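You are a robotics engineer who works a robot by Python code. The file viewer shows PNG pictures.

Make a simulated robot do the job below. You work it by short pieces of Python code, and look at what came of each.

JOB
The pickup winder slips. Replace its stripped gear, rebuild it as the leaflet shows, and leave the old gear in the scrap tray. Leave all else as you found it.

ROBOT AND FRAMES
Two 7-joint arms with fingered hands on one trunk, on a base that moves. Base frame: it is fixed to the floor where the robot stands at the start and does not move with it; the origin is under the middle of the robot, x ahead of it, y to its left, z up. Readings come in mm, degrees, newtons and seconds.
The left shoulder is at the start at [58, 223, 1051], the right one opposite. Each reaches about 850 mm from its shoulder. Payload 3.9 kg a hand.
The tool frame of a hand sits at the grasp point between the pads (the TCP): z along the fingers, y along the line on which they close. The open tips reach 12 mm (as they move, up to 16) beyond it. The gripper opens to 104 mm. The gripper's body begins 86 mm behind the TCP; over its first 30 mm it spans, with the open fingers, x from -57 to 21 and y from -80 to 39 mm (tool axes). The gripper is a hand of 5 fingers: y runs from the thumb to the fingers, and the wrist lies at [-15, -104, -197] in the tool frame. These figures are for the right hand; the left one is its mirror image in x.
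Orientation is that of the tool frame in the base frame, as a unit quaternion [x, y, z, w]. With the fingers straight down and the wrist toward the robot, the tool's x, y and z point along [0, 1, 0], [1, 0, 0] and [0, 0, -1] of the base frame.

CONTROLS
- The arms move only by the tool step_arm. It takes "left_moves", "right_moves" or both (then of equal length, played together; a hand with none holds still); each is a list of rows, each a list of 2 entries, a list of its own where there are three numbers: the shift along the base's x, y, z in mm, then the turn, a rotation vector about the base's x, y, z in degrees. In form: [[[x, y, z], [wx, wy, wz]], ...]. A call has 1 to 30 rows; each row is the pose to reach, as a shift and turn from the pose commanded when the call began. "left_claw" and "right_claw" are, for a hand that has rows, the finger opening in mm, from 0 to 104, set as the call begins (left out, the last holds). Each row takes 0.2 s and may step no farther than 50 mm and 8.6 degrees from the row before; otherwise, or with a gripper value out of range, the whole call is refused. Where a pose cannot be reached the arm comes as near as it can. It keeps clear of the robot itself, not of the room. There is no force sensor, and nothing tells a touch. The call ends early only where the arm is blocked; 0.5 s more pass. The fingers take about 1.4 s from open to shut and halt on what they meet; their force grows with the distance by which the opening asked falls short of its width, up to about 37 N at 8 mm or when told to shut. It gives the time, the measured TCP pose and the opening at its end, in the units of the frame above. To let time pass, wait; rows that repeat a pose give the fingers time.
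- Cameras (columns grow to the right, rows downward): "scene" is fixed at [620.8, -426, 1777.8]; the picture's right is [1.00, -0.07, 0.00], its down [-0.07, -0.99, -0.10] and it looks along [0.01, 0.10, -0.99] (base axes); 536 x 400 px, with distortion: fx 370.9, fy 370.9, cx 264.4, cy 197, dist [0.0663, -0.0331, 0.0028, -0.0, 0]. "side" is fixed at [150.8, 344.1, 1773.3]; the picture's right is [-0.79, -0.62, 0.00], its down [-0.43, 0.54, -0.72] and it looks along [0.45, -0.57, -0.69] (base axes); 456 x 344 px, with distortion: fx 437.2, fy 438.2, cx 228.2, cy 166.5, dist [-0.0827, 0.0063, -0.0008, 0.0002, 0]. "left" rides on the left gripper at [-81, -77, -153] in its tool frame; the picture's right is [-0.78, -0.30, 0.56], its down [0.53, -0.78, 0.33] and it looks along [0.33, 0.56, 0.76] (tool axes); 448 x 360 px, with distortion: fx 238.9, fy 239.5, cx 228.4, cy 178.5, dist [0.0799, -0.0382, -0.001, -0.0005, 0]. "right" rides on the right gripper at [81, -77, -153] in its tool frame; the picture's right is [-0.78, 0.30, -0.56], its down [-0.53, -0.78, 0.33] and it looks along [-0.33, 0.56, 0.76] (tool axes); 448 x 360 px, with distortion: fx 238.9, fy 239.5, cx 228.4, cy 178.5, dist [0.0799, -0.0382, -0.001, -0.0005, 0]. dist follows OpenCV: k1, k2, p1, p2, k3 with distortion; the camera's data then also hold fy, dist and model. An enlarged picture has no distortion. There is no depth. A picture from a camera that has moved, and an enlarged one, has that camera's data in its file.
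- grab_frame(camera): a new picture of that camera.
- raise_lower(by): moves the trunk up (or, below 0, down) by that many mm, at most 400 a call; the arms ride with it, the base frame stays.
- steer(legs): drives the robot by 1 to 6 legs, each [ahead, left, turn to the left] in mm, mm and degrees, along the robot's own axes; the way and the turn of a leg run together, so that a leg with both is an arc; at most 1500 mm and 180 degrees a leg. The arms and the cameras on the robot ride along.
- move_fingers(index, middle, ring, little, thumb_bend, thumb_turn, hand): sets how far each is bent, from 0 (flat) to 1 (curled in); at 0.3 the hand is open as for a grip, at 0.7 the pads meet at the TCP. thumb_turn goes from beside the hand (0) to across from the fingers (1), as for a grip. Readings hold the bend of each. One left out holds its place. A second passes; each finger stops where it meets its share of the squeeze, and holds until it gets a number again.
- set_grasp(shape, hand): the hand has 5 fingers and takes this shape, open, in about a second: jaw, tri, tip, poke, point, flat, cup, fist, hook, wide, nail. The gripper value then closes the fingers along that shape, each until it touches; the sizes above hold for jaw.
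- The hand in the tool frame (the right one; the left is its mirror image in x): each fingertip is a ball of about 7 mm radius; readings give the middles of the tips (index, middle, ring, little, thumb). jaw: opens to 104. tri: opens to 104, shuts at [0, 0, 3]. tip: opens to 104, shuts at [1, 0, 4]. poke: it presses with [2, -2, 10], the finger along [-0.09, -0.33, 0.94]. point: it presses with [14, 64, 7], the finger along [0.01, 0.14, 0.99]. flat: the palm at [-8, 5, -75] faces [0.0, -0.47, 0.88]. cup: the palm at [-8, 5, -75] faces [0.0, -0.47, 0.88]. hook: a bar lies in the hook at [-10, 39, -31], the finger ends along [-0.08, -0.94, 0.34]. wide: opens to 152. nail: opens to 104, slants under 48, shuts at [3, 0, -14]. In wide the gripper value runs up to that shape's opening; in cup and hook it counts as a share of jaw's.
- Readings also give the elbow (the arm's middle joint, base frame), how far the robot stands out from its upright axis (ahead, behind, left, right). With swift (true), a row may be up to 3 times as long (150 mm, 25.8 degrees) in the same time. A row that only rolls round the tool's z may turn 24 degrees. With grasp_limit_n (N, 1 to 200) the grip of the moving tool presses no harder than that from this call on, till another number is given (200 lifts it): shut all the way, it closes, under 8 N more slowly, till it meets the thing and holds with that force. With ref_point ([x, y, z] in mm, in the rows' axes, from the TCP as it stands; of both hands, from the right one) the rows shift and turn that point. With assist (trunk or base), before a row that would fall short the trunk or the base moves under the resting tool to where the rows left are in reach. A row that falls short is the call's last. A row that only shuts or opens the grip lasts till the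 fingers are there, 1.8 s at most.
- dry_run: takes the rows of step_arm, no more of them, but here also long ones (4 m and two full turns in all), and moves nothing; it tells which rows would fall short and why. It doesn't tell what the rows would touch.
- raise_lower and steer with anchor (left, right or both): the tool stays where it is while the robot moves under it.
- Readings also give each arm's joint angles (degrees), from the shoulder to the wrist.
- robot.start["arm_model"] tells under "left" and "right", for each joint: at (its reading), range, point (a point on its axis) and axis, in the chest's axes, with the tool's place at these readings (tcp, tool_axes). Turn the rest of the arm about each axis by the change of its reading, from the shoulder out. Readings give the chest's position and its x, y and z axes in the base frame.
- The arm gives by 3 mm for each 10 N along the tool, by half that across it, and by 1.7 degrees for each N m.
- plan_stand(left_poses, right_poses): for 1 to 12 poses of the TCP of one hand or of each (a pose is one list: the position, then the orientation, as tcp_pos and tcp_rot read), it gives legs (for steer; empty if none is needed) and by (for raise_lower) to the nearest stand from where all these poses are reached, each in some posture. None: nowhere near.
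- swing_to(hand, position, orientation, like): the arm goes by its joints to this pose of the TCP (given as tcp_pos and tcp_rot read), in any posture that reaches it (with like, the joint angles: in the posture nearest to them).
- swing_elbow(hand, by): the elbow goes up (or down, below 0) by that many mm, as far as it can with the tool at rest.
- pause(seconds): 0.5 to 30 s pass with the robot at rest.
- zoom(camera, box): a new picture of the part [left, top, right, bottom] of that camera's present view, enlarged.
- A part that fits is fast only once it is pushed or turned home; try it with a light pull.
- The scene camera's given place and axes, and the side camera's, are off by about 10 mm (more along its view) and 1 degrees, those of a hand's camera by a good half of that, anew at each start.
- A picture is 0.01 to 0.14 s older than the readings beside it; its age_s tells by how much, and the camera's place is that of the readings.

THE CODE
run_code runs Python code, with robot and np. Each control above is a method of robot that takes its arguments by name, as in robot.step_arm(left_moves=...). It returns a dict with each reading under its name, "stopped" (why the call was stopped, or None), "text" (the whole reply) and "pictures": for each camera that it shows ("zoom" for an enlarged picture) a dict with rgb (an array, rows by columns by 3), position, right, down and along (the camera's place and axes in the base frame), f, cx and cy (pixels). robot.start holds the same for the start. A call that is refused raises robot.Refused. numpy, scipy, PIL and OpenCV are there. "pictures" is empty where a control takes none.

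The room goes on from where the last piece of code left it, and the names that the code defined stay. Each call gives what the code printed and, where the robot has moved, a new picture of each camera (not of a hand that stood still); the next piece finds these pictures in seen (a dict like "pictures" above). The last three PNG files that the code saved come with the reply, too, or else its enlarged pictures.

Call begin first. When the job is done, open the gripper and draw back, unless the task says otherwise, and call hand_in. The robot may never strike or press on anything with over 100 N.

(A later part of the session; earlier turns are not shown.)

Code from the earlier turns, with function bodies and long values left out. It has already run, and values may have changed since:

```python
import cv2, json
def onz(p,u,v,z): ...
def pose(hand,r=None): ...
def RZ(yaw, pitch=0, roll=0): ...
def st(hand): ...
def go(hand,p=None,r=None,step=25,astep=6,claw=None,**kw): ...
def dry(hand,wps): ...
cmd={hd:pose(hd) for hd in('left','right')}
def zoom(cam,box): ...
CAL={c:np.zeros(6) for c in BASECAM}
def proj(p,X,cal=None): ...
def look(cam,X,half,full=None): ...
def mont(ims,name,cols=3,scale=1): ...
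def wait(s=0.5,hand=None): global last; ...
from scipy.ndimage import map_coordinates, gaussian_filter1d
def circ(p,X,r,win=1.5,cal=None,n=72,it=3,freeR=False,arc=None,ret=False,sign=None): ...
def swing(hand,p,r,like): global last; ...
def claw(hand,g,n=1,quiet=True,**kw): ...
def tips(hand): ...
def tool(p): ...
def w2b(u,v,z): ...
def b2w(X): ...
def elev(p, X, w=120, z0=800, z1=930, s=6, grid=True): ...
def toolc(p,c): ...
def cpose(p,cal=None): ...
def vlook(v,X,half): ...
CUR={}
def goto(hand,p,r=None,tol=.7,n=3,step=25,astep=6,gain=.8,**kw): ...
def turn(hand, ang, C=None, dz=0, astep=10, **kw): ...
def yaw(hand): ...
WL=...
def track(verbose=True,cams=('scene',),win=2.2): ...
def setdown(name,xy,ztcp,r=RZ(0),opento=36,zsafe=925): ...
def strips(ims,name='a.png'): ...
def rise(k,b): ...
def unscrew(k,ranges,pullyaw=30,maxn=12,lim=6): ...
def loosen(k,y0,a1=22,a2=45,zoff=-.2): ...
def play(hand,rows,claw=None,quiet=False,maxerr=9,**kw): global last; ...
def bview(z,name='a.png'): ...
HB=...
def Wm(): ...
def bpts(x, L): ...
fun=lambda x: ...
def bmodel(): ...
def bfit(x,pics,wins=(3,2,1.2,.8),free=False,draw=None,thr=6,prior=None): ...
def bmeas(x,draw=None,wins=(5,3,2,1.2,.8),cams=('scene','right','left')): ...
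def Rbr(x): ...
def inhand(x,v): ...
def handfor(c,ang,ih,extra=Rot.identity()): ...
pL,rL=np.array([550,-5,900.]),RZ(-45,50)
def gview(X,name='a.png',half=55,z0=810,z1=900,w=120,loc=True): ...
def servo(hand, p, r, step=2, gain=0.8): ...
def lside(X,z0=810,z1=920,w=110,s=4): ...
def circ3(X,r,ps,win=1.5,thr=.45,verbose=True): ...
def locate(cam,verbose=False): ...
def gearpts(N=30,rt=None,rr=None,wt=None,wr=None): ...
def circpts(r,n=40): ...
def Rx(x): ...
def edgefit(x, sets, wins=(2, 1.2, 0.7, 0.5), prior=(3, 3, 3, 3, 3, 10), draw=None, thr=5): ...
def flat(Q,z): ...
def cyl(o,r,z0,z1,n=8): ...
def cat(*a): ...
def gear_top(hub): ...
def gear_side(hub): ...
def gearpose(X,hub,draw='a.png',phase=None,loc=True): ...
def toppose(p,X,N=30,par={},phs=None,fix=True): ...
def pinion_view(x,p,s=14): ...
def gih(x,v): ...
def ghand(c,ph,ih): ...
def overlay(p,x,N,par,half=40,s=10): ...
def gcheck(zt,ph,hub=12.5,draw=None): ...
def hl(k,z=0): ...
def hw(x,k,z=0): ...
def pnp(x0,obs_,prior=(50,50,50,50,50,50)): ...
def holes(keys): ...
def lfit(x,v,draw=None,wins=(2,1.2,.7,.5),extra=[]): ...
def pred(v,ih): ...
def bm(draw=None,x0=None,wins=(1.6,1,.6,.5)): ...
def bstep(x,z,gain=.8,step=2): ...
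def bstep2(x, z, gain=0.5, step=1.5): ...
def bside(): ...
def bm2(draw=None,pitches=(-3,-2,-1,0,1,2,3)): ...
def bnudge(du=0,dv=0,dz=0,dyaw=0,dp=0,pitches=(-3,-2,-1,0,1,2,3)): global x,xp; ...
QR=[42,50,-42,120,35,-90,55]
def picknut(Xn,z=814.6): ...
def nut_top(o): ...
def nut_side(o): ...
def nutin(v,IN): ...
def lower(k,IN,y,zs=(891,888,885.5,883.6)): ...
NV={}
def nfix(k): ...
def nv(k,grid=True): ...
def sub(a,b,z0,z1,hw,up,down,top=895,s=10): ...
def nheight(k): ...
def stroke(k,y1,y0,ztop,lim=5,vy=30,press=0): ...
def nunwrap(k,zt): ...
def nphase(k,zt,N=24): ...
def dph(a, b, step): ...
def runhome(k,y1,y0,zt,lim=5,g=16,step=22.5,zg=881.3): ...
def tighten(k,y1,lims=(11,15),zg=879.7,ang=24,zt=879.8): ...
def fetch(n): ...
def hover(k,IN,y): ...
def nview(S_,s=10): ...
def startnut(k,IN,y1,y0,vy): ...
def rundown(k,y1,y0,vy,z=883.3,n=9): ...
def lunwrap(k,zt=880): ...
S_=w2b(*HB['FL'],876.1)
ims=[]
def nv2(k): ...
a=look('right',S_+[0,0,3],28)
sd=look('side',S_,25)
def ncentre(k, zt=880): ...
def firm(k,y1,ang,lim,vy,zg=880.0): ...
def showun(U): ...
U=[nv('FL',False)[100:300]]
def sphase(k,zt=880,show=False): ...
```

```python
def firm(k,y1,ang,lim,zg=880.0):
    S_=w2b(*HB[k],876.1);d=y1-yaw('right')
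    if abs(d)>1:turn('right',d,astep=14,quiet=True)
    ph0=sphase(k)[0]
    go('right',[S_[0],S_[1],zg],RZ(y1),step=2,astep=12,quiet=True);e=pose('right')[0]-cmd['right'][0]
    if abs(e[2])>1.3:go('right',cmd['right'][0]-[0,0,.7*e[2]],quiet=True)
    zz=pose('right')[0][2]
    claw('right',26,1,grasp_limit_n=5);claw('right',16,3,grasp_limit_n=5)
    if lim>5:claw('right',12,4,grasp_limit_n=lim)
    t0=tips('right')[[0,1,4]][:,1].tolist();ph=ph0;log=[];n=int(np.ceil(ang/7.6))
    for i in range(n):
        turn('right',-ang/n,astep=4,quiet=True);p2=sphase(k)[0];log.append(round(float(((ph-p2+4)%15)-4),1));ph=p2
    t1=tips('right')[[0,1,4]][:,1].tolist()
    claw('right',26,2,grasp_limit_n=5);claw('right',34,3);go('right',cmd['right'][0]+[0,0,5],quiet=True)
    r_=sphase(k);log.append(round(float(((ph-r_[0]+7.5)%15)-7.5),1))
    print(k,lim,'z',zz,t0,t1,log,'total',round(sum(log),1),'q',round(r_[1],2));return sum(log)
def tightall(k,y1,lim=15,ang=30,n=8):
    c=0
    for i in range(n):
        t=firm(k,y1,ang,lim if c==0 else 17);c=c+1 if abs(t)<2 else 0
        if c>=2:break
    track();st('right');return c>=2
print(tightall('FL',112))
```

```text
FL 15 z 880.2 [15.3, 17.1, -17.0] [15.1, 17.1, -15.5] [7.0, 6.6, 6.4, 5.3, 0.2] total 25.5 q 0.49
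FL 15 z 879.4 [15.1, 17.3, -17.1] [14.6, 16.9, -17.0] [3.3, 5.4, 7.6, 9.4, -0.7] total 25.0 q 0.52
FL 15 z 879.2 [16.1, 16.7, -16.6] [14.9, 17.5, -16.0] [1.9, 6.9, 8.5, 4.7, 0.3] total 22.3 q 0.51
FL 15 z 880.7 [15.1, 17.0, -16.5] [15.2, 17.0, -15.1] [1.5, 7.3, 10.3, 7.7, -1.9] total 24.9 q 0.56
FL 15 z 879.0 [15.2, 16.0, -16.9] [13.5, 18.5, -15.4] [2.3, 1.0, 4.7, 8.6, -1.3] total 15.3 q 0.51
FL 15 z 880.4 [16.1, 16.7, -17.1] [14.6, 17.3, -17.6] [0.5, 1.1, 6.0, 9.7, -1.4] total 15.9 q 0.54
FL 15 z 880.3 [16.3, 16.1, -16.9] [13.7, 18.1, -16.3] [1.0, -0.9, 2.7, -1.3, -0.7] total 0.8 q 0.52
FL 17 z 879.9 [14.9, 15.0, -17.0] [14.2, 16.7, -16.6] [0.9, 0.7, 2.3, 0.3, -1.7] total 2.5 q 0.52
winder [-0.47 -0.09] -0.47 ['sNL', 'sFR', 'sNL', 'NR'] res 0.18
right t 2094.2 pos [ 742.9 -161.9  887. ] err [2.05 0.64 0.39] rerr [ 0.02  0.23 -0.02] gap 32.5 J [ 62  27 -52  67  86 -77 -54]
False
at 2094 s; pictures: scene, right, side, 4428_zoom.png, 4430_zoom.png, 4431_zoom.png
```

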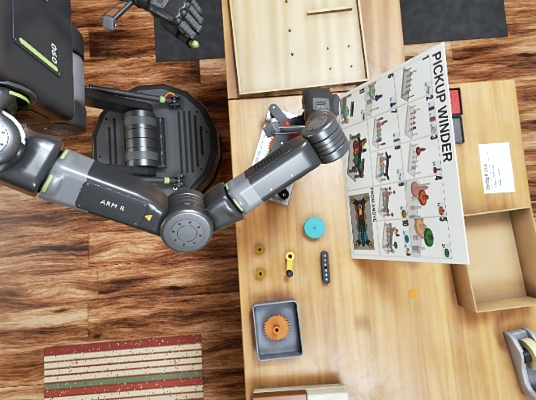

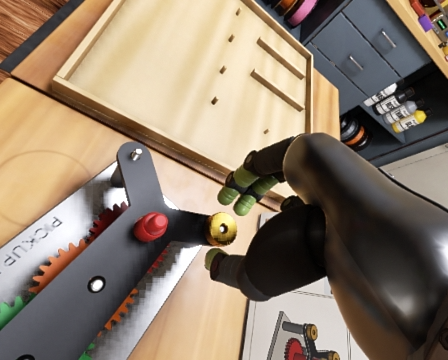

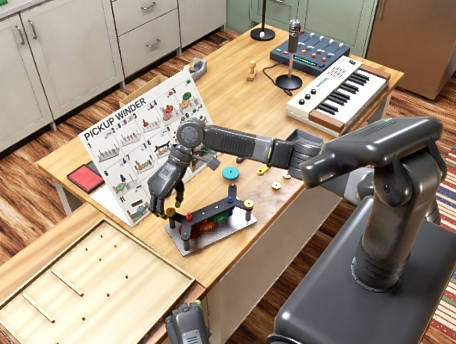

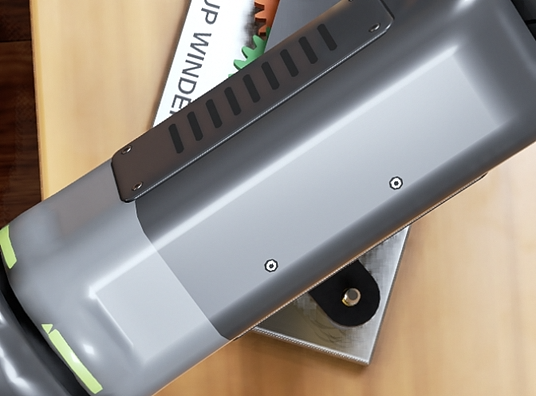

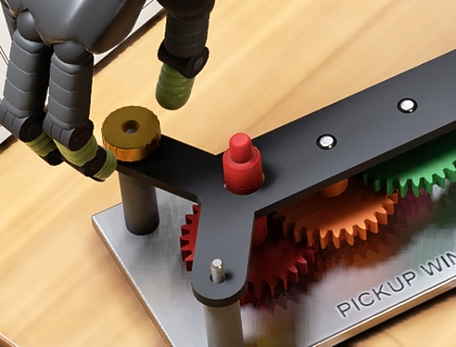

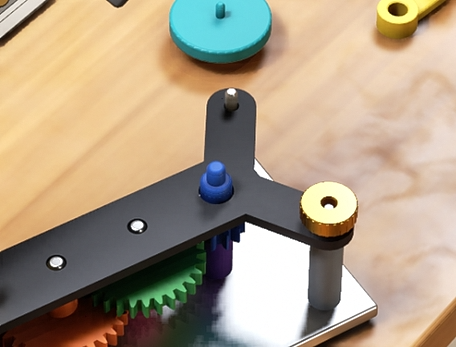

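```python
t=firm('FL',112,30,17)
if abs(t)>2:t=firm('FL',112,30,17)
turn('right',55-yaw('right'),astep=14,quiet=True);CUR['left']=locate('left');im1=nview(w2b(*HB['FL'],876.1))
go('right',cmd['right'][0]+[0,0,45],step=8,quiet=True)
WL.pop('sFL');WL['FL']=[97.76,42.85,879.8,12.62];BUSY={'sNL'}
S_=w2b(*HB['NL'],876.1);go('right',[S_[0]-10,S_[1]-90,975],RZ(0),quiet=True);track()
swing('right',[S_[0]-10,S_[1]-90,975],RZ(0),[50,35,-50,112,35,-95,55]);claw('right',36)
IN=fetch('n2');IN=hover('NL',IN,20)
print(dry('right',[(S_+[0,0,6],RZ(y)) for y in(55,125,55,-25)]).split('\n')[0])
mont([im1],'b.png',1,1.5)
```

```text
FL 17 z 879.1 [16.9, 16.1, -16.9] [14.2, 17.3, -15.6] [2.6, 0.5, 4.4, 2.0, -1.0] total 8.5 q 0.56
FL 17 z 878.9 [15.7, 15.8, -17.0] [15.5, 17.0, -16.0] [-0.2, 1.9, 3.6, -2.7, -1.3] total 1.3 q 0.53
winder [-0.46 -0.17] -0.42 ['sFR', 'FL'] res 0.02
None
right t 2124.1 pos [ 650.7 -222.9  975.1] err [-0.34 -1.09  0.1 ] rerr [0.16 0.   0.  ] gap 33.8 J [ 56  44 -48 122  42 -96  56]
right at [ 600.88 -473.86  835.39] e [0.19 0.45 0.39] er [0.2  0.06 0.04] it 0 (9, 1, 0.09) J [ 22  84 -45 109  52 -37  40]
nut at [ 600.71 -474.65  813.3 ] (np.float64(4.060336802017018), 1.0)
right at [ 601.94 -474.85  817.46] e [ 1.23 -0.21 -0.14] er [ 0.3   0.06 -0.04] it 1 (6, 0, 0.1) J [ 21  82 -45 107  50 -36  40]
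   right e [-0.97 -0.97  0.86] z 815.5 er [ 0.21 -0.05  0.  ] (7, 0, 0.19)
gap 22.8 [[8.1, 17.9, 3.6], [-7.7, 17.3, 2.9], [-0.1, -16.3, 2.8]]
[0.76 2.23 2.12]
right at [ 661.29 -132.11  894.78] e [ 0.33 -0.21 -0.94] er [-0.11 -0.39  0.26] it 3 (23, 0, 0.1) J [ 50  34 -55 113  35 -80  41]
[  1.97   1.57 892.67] [0.76 2.23 2.12]
every row is in reach
at 2150 s; pictures: scene, right, side, a.png, b.png
```

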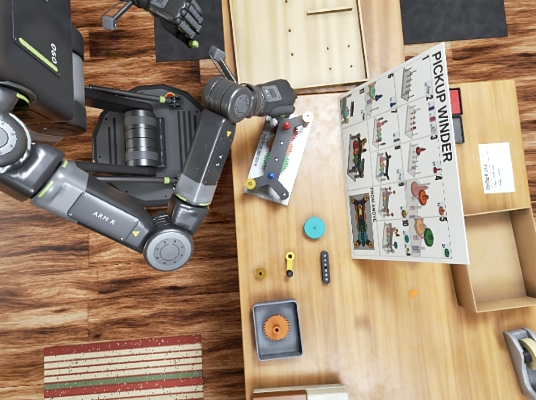

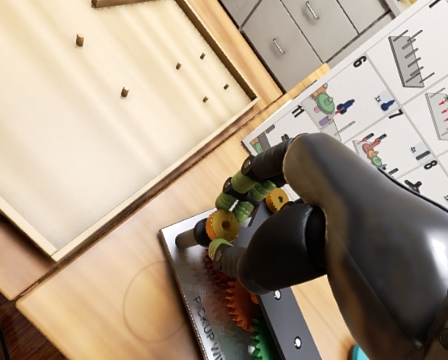

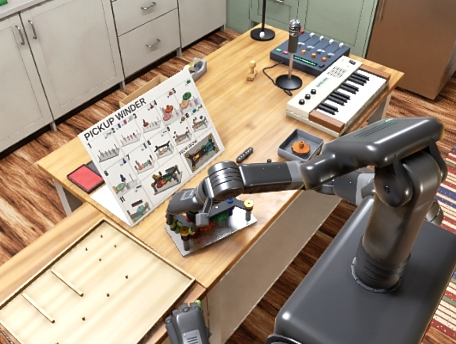

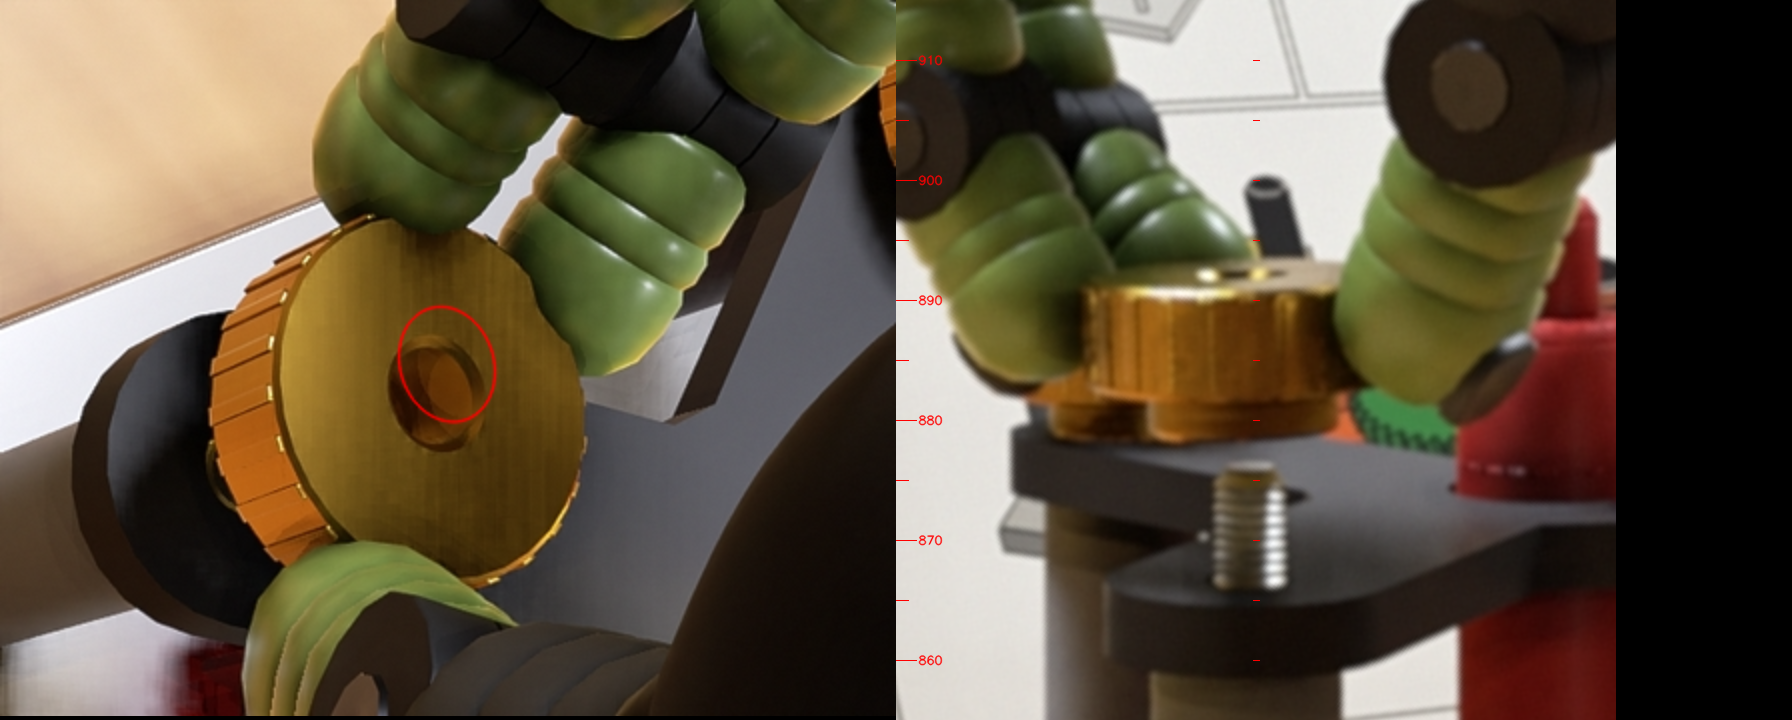

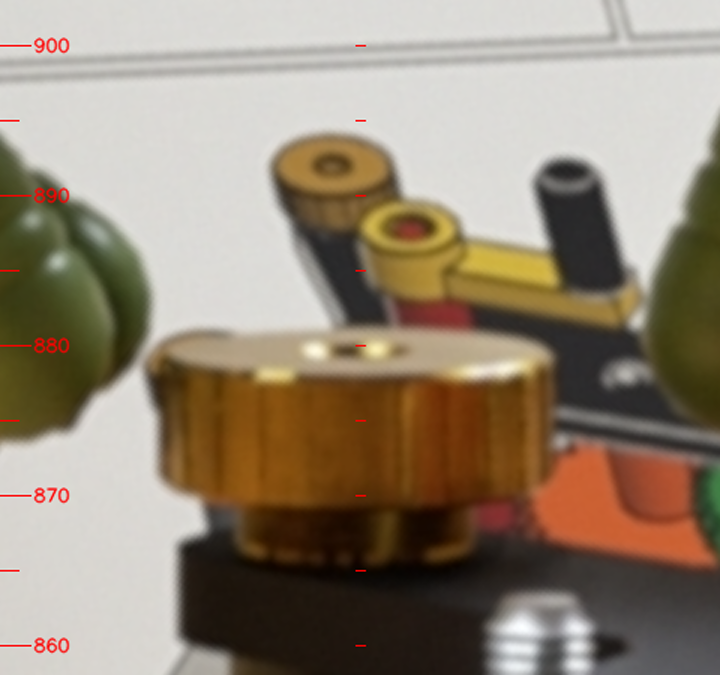

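```python
v=CUR['right']=locate('right',True);IN=(np.array([-.4,0,2.4]),IN[1]);Xq=nutin(v,IN);IN=(v.r.inv().apply(Xq-v.p),IN[1]);print(IN[0],b2w(Xq)-[*HB['NL'],0])
ims=lower('NL',IN,20,zs=(891,890.3));mont(ims,'a.png',4)
```

```text
right located [ 661.29 -132.11  894.78] vs pic [-0.79 -0.61  0.3 ] (23, 0, 0.1)
[0.65 0.09 2.4 ] [  0.47   0.04 892.38]
   right e [-0.19  0.95  1.11] z 894.5 er [ 0.41  0.13 -0.33] (24, 0, 0.09)
   nut [  0.98  -0.86 892.12]
   right e [ 0.35 -0.36  0.07] z 892.8 er [-0.09  0.12  0.25] (23, 0, 0.1)
   nut [  0.02  -0.05 890.37]
at 2152 s; pictures: scene, side, a.png
```

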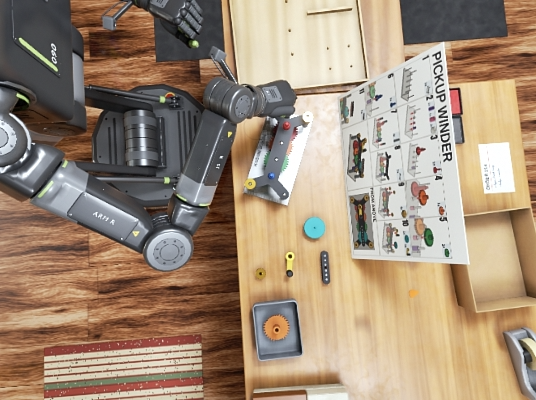

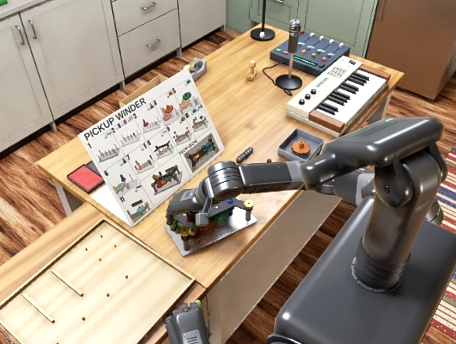

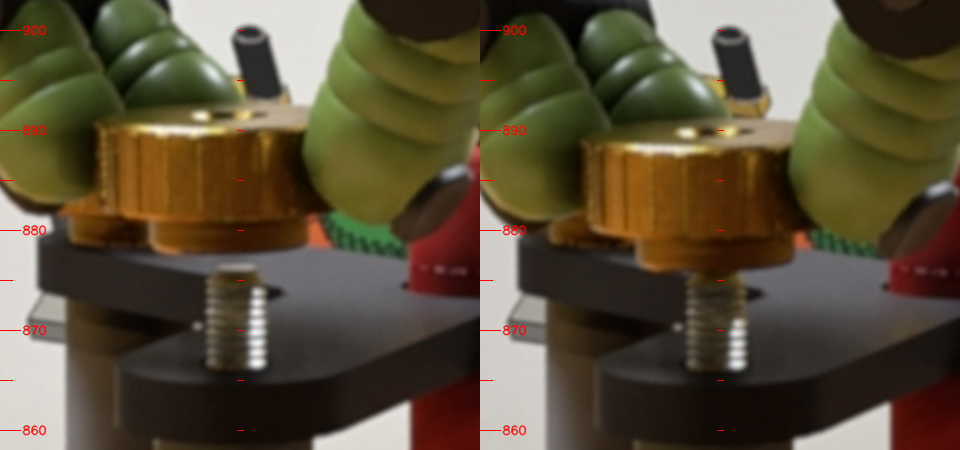

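```python
ims=lower('NL',IN,20,zs=(888.3,886,884.0));mont(ims,'b.png',4)
def stroke(k,y1,y0,ztop,lim=5,vy=30,press=0):
    S_=w2b(*HB[k],876.1);d=y1-yaw('right')
    if abs(d)>1:turn('right',d,astep=14,quiet=True)
    go('right',[S_[0],S_[1],max(ztop+1.0,881.7)],RZ(y1),step=3,astep=12,quiet=True);e=pose('right')[0]-cmd['right'][0]
    if abs(e[2])>1.3:go('right',cmd['right'][0]-[0,0,.7*e[2]],quiet=True)
    claw('right',26,1,grasp_limit_n=lim);claw('right',16,3,grasp_limit_n=lim)
    dz=lambda a:a/360 if ztop>881.2 else 0
    turn('right',y0-y1,dz=dz(y0-y1)-press,astep=8,quiet=True);tp=tips('right')[[0,1,4]][:,1].tolist()
    claw('right',34,2);go('right',cmd['right'][0]+[0,0,3],quiet=True)
    if abs(vy-y0)>1:turn('right',vy-y0,astep=14,quiet=True)
    h_=nheight(k);print('  height',np.round(h_,2),tp,'ez',round(e[2],1));return h_[0]
def rundown(k,y1,y0,vy,z=883.3,n=9,zend=880.5):
    ims=[nv(k)]
    for i in range(n):
        z2=stroke(k,y1,y0,z,vy=vy,press=.4 if i==0 and z>883 else 0);ims.append(nv(k));d=z-z2;z=z2
        if z<zend or (i>0 and d<.12):break
    mont(ims[-8:],'a.png',4);track();st('right');return z
startnut('NL',IN,120,-25,55)
z=rundown('NL',120,-25,55,n=7)
```

```text
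right e [0.44 0.77 0.27] z 891.0 er [-0.09  0.12  0.23] (23, 0, 0.1)
   nut [  1.11  -0.36 888.57]
   right e [-0.13 -0.29 -1.09] z 887.3 er [-0.09 -0.04  0.22] (19, 0, 0.12)
   nut [  0.04  -0.88 884.9 ]
   right e [-0.7  -0.19  0.47] z 886.9 er [-0.05  0.05  0.23] (21, 0, 0.1)
   nut [ -0.39  -0.92 884.47]
[[8.6, 16.5, 4.2], [-9.6, 16.2, 4.2], [0.9, -17.3, 3.4]]
  height [882.9    0.99   1.  ] [16.3, 17.2, -18.1] ez -2.7
  height [882.6    0.99   1.  ] [17.0, 15.4, -17.6] ez -1.1
  height [882.1    0.99   1.  ] [16.0, 16.8, -18.0] ez -1.3
  height [881.8    0.99   1.  ] [16.1, 17.4, -17.8] ez -2.0
  height [881.3    0.99   1.  ] [15.4, 17.5, -17.5] ez -2.2
  height [881.1    0.99   1.  ] [16.9, 17.5, -17.5] ez -1.8
  height [880.6    0.99   1.  ] [16.7, 17.0, -17.6] ez -3.9
winder [-0.46 -0.18] -0.42 ['sFR', 'FL'] res 0.01
right t 2260.2 pos [ 659.2 -132.5  886.7] err [-1.76 -0.6  -1.13] rerr [ 0.4  -0.25 -0.17] gap 33.8 J [ 65  43 -74 104  69 -55   4]
at 2260 s; pictures: scene, right, side, b.png, a.png
```

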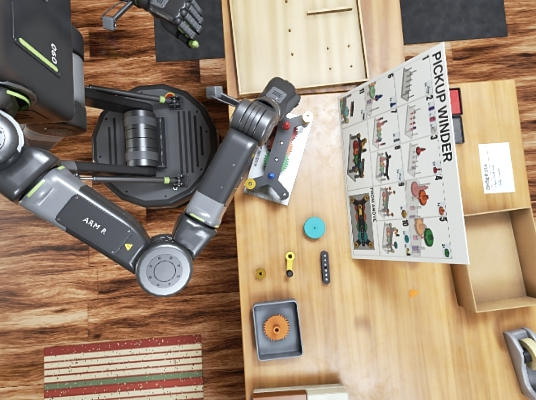

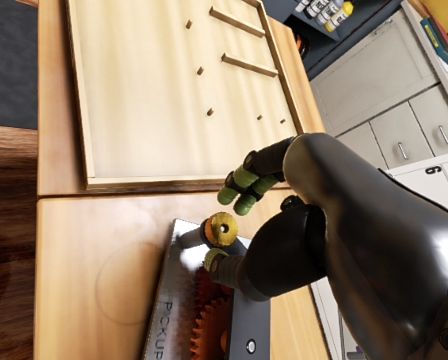

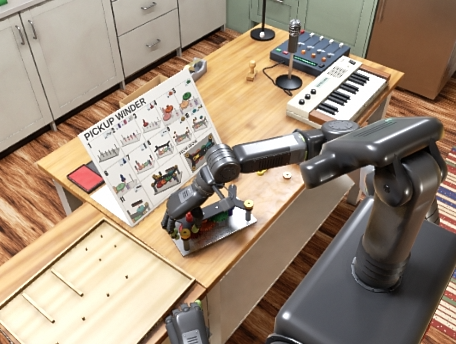

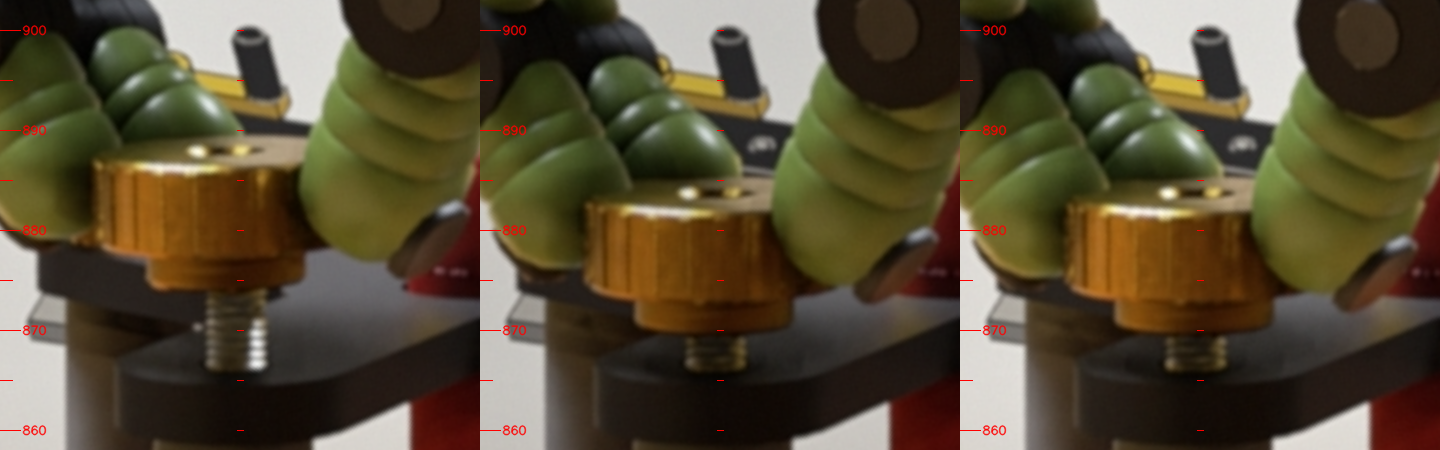

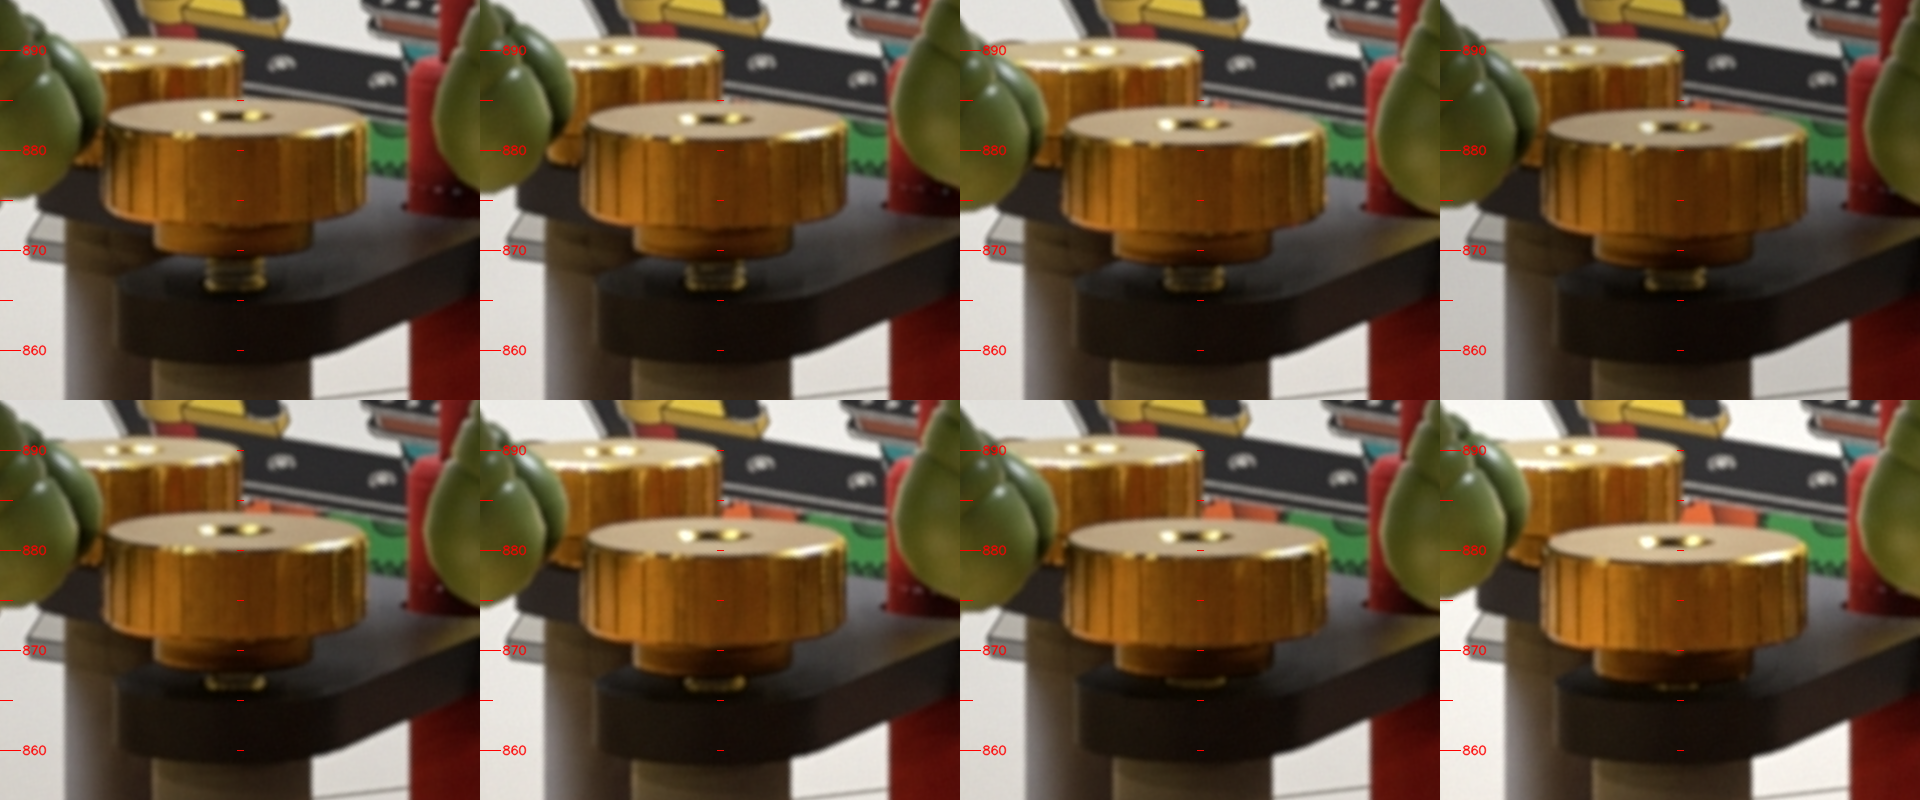

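```python
z=stroke('NL',110,-15,z,vy=55)
def repost(k,dx,dy,like,y):
    S_=w2b(*HB[k],876.1)
    go('right',cmd['right'][0]+[0,0,40],step=8,quiet=True);go('right',[S_[0]+dx,S_[1]+dy,975],RZ(0),quiet=True)
    swing('right',[S_[0]+dx,S_[1]+dy,975],RZ(0),like);claw('right',33)
    go('right',[S_[0],S_[1],940],RZ(y),quiet=True);go('right',[S_[0],S_[1],900],RZ(y),step=10,quiet=True);go('right',[S_[0],S_[1],886],RZ(y),step=4,quiet=True)
repost('NL',-10,-90,[50,35,-50,112,35,-95,55],65)
for i in range(3):
    t=firm('NL',67,45,10)
    if t<30:break
print(tightall('NL',62,n=7))
turn('right',55-yaw('right'),astep=14,quiet=True);print(nheight('NL'));mont([nv('NL')],'a.png',1,1.5)
```

```text
height [880.3    0.98   1.  ] [16.5, 17.1, -17.5] ez 0.0
None
right t 2278.4 pos [ 651.2 -222.4  974. ] err [ 0.24 -0.49 -1.  ] rerr [ 0.24 -0.08  0.  ] gap 32.9 J [ 54  43 -47 122  41 -96  55]
NL 10 z 880.3 [16.5, 17.2, -17.2] [16.4, 15.6, -17.2] [-3.7, 9.9, 8.2, 9.5, 3.6, 5.6, -3.3] total 29.8 q 0.28
NL 15 z 880.1 [15.7, 15.9, -15.7] [15.6, 15.9, -16.2] [6.1, 8.5, 6.3, 8.0, -1.8] total 27.1 q 0.35
NL 15 z 880.7 [15.2, 15.8, -15.0] [15.2, 15.7, -16.3] [7.0, 3.5, -2.5, 4.9, -0.5] total 12.4 q 0.41
NL 15 z 879.9 [17.2, 16.0, -15.6] [17.5, 16.0, -15.8] [9.4, 5.8, -3.9, 10.8, -6.4] total 15.7 q 0.41
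NL 15 z 880.9 [16.6, 15.9, -16.3] [16.6, 15.8, -16.2] [7.7, 5.8, 3.0, 7.9, 5.5] total 29.9 q 0.34
NL 15 z 879.7 [15.7, 17.1, -15.8] [14.4, 15.4, -15.7] [5.3, -2.2, 4.4, 5.2, 0.9] total 13.6 q 0.44
NL 15 z 879.6 [14.6, 15.2, -16.3] [14.3, 15.2, -16.7] [8.6, 3.1, 5.0, 10.4, -1.1] total 26.0 q 0.33
NL 15 z 880.9 [15.7, 16.3, -15.6] [15.7, 17.2, -15.7] [2.7, 7.9, 6.8, 9.0, -3.2] total 23.2 q 0.35
winder [-0.46 -0.21] -0.42 ['sFR', 'FL'] res 0.01
right t 2378.5 pos [ 661.1 -130.4  885.1] err [0.14 1.51 0.1 ] rerr [ 0.04 -0.16  0.2 ] gap 34.1 J [ 50  37 -57 110  44 -72  28]
False
(np.float64(879.6999999999999), 0.98, 1.0)
at 2379 s; pictures: scene, side, a.png
```

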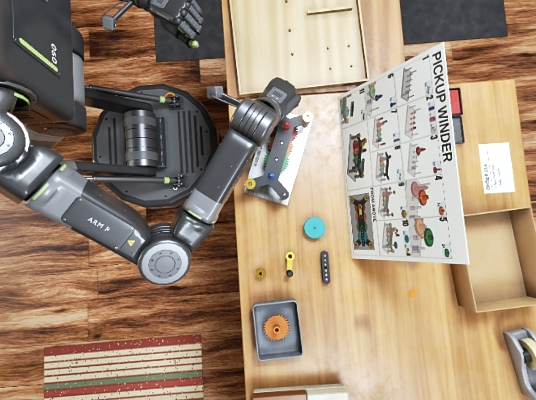

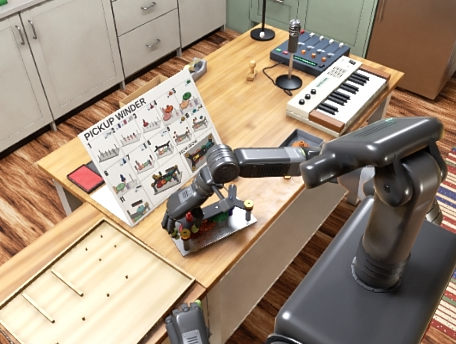

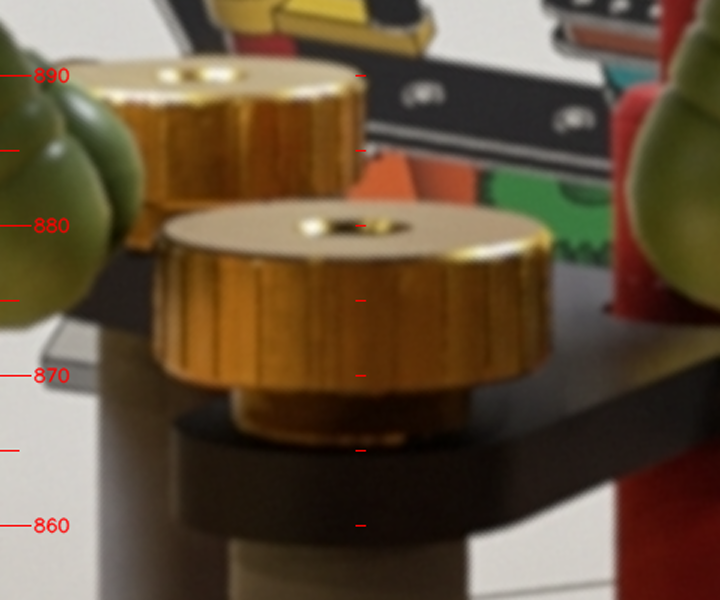

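```python
def sphase(k,zt=880,show=False):
    X=w2b(*HB[k],zt-.9);p=look('right',X,22);img=cv2.GaussianBlur(p['rgb'].astype(np.float32),(0,0),.6);o=cpose(p)[0];a0=np.degrees(np.arctan2(*(X-o)[[1,0]]))
    th=np.radians(a0+np.arange(-100,100.01,.5));e=np.stack([np.cos(th),np.sin(th),0*th],1)
    bl=60*np.log((img[...,2]+12)/(img[...,0]+12))+.5*(img[...,2]-.45*img[...,0])   # brass is poor in blue
    for it,win in enumerate((3.5,2,1.2,1.)):
        rr=np.arange(13-win,13+win,.04);m=proj(p,X+rr[None,:,None]*e[:,None,:]);pr=map_coordinates(bl,[m[...,1],m[...,0]],order=1,mode='nearest')
        g=gaussian_filter1d(pr,2.5,axis=1,order=1);j=g.argmax(1);ro=rr[j];gm=g.max(1);ok=(gm>.45*np.percentile(gm,80))&(j>2)&(j<len(rr)-3);A=np.c_[e[:,:2],np.ones(len(th))];w=ok*1.
        out=map_coordinates(img[...,1]-img[...,0],[m[:,-1,1],m[:,-1,0]],order=1,mode='nearest');ok&=out<6;w=ok*1.
        for q in range(8):
            sol=np.linalg.lstsq(np.vstack([A*w[:,None],[0,0,3]]),np.r_[(ro-12.95)*w,0],rcond=None)[0];rs=ro-12.95-A@sol;w=ok/(1+(rs/.35)**2)
        X[:2]+=sol[:2]
    gd=ok&(np.abs(rs)<.5);rs=rs-gaussian_filter1d(rs*gd,24)/(gaussian_filter1d(gd*1.,24)+1e-6);z_=(rs*gd*np.exp(24j*th)).sum()
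    return (np.degrees(np.angle(z_))/24)%15,abs(z_)/((np.abs(rs)*gd).sum()+1e-9),gd.mean(),p,X
for y in(32,42,52,62):
    turn('right',y-yaw('right'),astep=14,quiet=True);r_=sphase('NL');print(y,np.round(r_[:3],2),b2w(r_[4])-[*HB['NL'],0])
print(tightall('NL',62,n=6))
turn('right',55-yaw('right'),astep=14,quiet=True);print(nheight('NL'));mont([nv('NL'),r_[3]],'a.png',2,1.5)
```

```text
32 [0.23 0.42 1.  ] [  0.7   1.2 879.1]
42 [0.43 0.59 1.  ] [  0.85   0.53 879.1 ]
52 [0.62 0.56 0.99] [  0.13  -0.14 879.1 ]
62 [0.46 0.54 0.93] [  0.73   0.06 879.1 ]
NL 15 z 880.7 [15.9, 17.1, -17.7] [15.9, 17.0, -16.6] [0.9, 0.1, 1.7, 6.5, -1.3] total 7.9 q 0.49
NL 15 z 882.1 [17.3, 17.3, -16.1] [16.4, 16.9, -15.5] [0.7, 0.3, 0.2, 1.5, -1.2] total 1.5 q 0.48
NL 17 z 881.3 [14.7, 15.2, -17.3] [14.8, 16.4, -16.7] [0.5, 0.6, 0.0, 0.9, -1.1] total 0.9 q 0.53
winder [-0.51 -0.1 ] -0.49 ['sFR', 'NR', 'FL'] res 0.19
right t 2418.7 pos [ 660.3 -130.9  885. ] err [-0.66  1.04  0.  ] rerr [ 0.19 -0.37  0.36] gap 34.2 J [ 52  38 -60 110  44 -70  30]
True
(np.float64(879.6999999999999), 0.99, 1.0)
at 2420 s; pictures: scene, side, a.png
```

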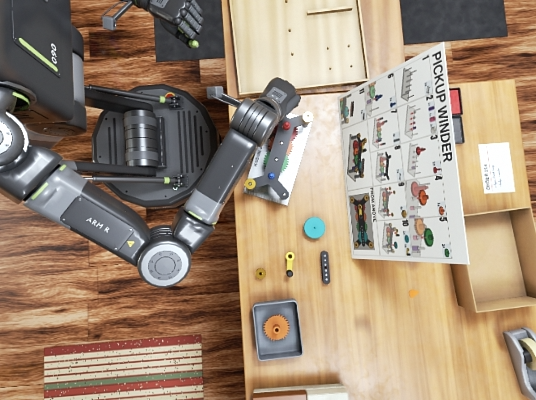

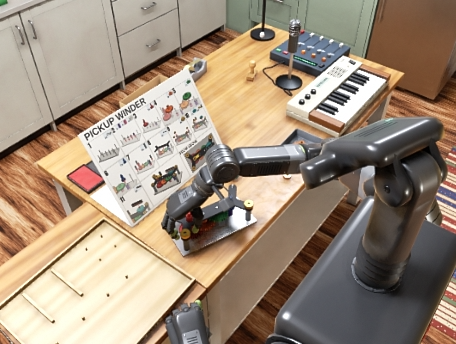

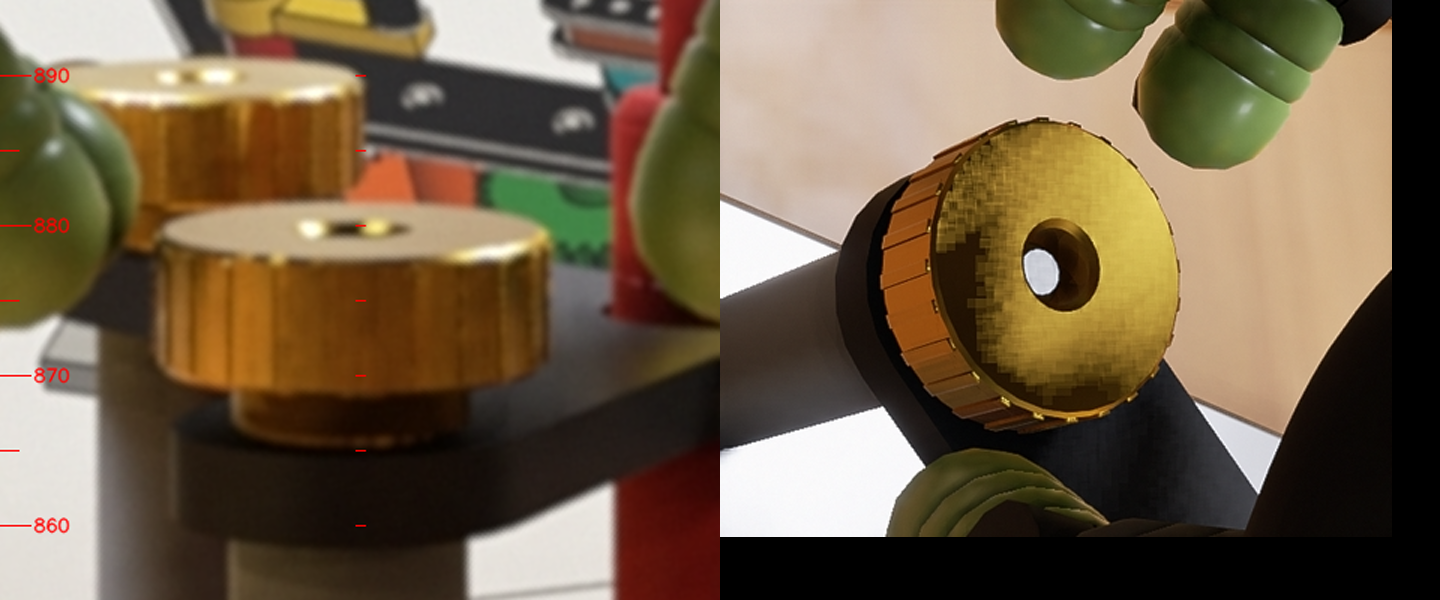

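```python
go('right',cmd['right'][0]+[0,0,45],step=8,quiet=True)
WL.pop('sNL');WL['NL']=[97.76,-42.85,879.8,12.62];BUSY={'sFR'}
S_=w2b(*HB['FR'],876.1);go('right',[S_[0]-30,S_[1]-60,975],RZ(0),quiet=True);track()
swing('right',[S_[0]-30,S_[1]-60,975],RZ(0),QR);claw('right',36)
go('left',pL,rL,quiet=True);go('left',[560,-10,975],RZ(-50,50));wait(.5);CUR['left']=locate('left',True)
def nutin(v,IN):
    best=None
    for d in((0,0),(1.2,0),(-1.2,0),(0,1.2),(0,-1.2)):
        Xp=v.p+v.r.apply(IN[0])+[*d,0]
        if best is None:a=vlook(v,Xp,25);best=(Xp,4,.4)
        c=circ(a,Xp,4.0,1.2,freeR=True)
        if c and abs(c[1]-4)<.2 and c[2]>best[2]:best=c
        if best[2]>.8:break
    if best[2]<=.4:print('  (nut hole not found)')
    return best[0]
IN=fetch('n1');IN=(np.array([-.3,0,IN[0][2]]),IN[1]);IN=hover('FR',IN,30)
print(dry('right',[(S_+[0,0,6],RZ(y)) for y in(55,125,55,-35)]).split('\n')[0])
```

```text
winder [-0.6 -0.1] -0.52 ['NR', 'FL', 'NL'] res 0.09
None
right t 2426.9 pos [ 641.4 -405.8  975.7] err [ 0.9  -0.71  0.7 ] rerr [0.24 0.08 0.16] gap 34.2 J [ 31  67 -18 116  57 -78  32]
left t 2430.1 pos [560.5  -9.8 975. ] err [0.5 0.2 0. ] rerr [ 0.34 -0.09 -0.04] gap 96.3 J [ 20  52 -48 135   0 -19  46]
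left located [561.78 -10.25 974.06] vs pic [ 1.44  0.41 -0.05] (117, 0, 0.09)
right at [ 599.49 -533.36  835.41] e [0.93 0.08 0.41] er [-0.1   0.08 -0.29] it 1 (3, 0, 0.1) J [  5  87 -29 101  66 -30  25]
nut at [ 598.92 -533.3   813.3 ] (np.float64(4.065868931604993), 0.8611111111111112)
right at [ 599.85 -534.37  818.46] e [ 0.93 -1.07  0.86] er [-0.03  0.06  0.29] it 1 (0, 0, 0.0) J [  5  84 -30  98  65 -30  22]
   right e [ 0.1   0.56 -0.62] z 814.0 er [-0.11  0.06  0.19] (0, 0, 0.0)
gap 21.9 [[7.7, 17.7, 4.7], [-10.0, 18.4, 2.3], [0.2, -16.1, 2.5]]
[-0.54  0.06  0.76]
right at [ 670.18 -345.13  894.21] e [-0.18 -0.04 -0.15] er [ 0.03 -0.18  0.26] it 3 (78, 1, 0.08) J [ 32  56 -27 104  65 -67  -3]
  (nut hole not found)
[ -0.29   0.08 893.45] [-0.3  -0.    0.76]
every row is in reach
at 2454 s; pictures: scene, right, left, side, a.png
```

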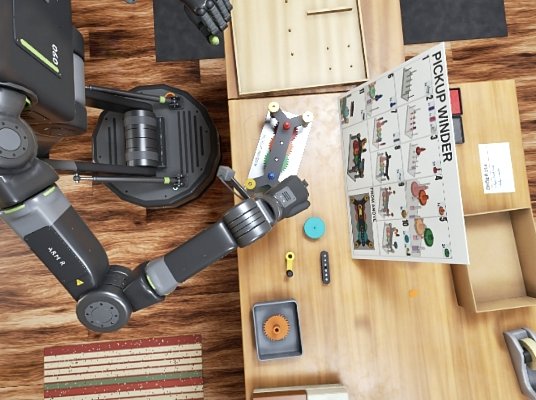

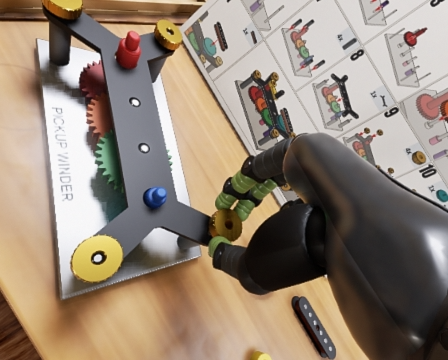

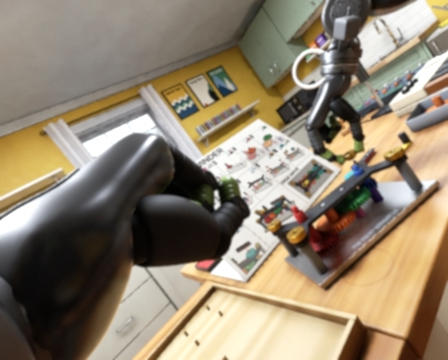

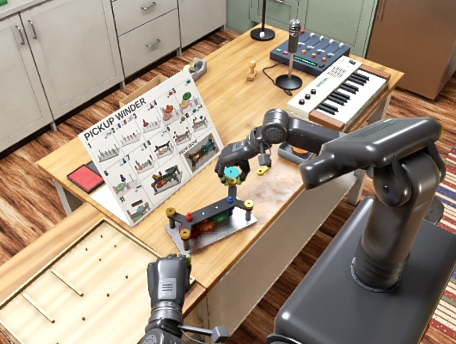

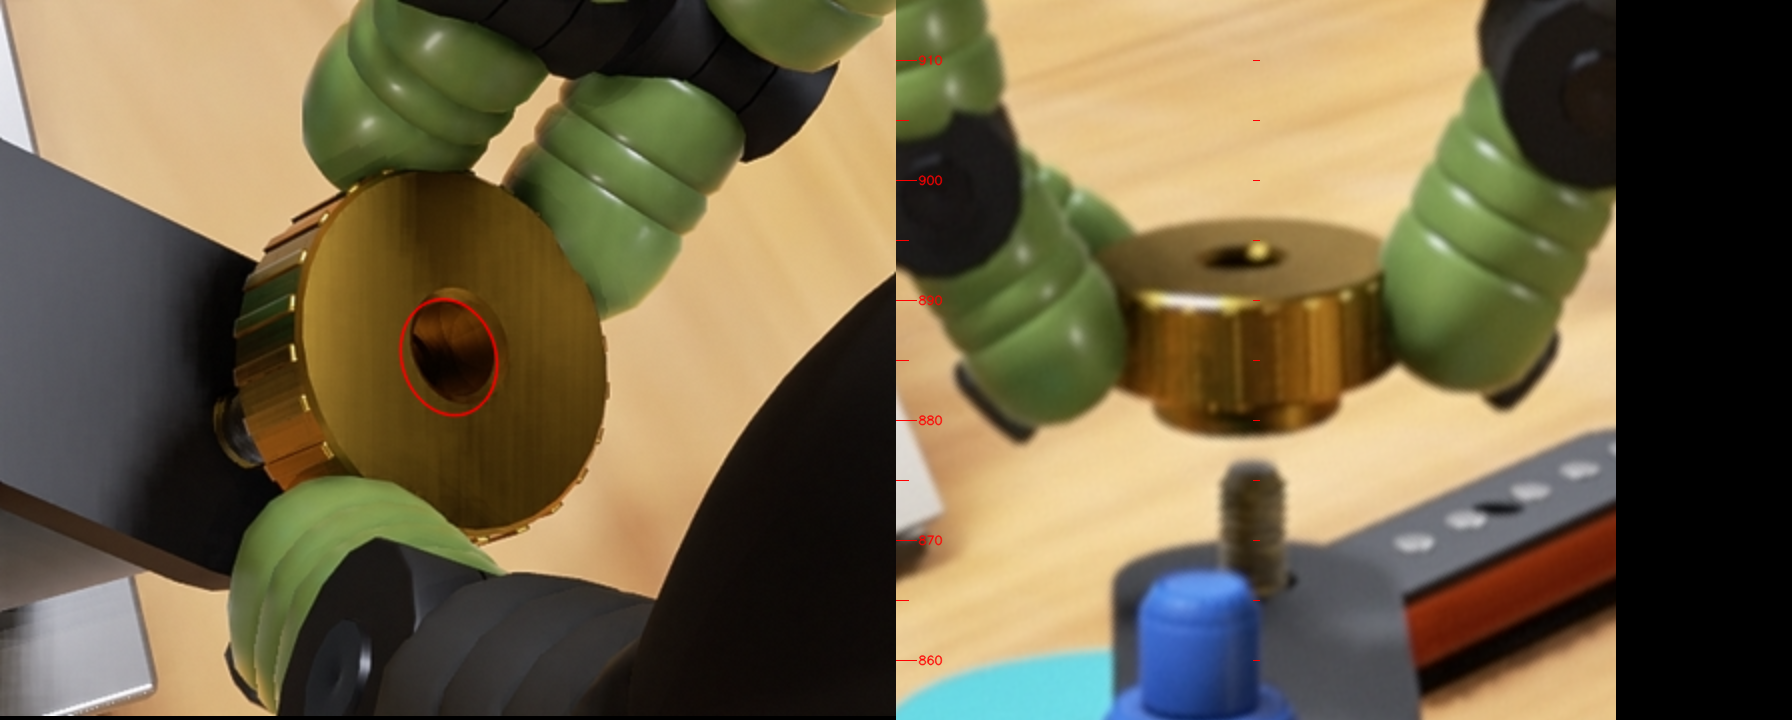

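```python
v=CUR['right'];Xp=v.p+v.r.apply(IN[0]);a=vlook(v,Xp,25);u0=proj(a,Xp);Xq=onz(a,u0[0]+5.5,u0[1]-5.5,Xp[2]);c=circ(a,Xq,4.0,.5,freeR=True);print(b2w(Xq)-[*HB['FR'],0],c and (b2w(c[0])-[*HB['FR'],0],c[1:]))
IN=(v.r.inv().apply(Xq-v.p),IN[1]);print(IN[0])
ims=lower('FR',IN,30,zs=(891.5,890.3,888,885.5,883.7));mont(ims[1:],'b.png',4)
```

```text
[  0.28   1.22 893.45] (array([  0.36,   1.18, 893.45]), (np.float64(4.055840425445554), 0.8194444444444444))
[-0.84  1.16  0.77]
   right e [-0.31 -0.12 -0.21] z 892.1 er [ 0.02 -0.2   0.25] (77, 1, 0.09)
   nut [ -0.17  -0.3  891.29]
   right e [-0.06  0.05  0.06] z 891.1 er [ 0.   -0.2   0.18] (77, 2, 0.1)
  (nut hole not found)
   nut [  0.03  -0.07 890.36]
   right e [ 0.66 -1.12  0.11] z 888.9 er [ 0.02 -0.17  0.21] (80, 2, 0.09)
   nut [ -1.19   0.31 888.11]
   right e [-0.01 -0.26 -0.43] z 885.8 er [-0.01 -0.19  0.18] (82, 2, 0.08)
  (nut hole not found)
   nut [ -0.24   0.08 885.07]
   right e [ 0.56 -0.41  1.24] z 885.7 er [ 0.03 -0.18  0.28] (82, 0, 0.08)
  (nut hole not found)
   nut [ -0.17   0.67 884.95]
at 2459 s; pictures: scene, right, side, b.png
```

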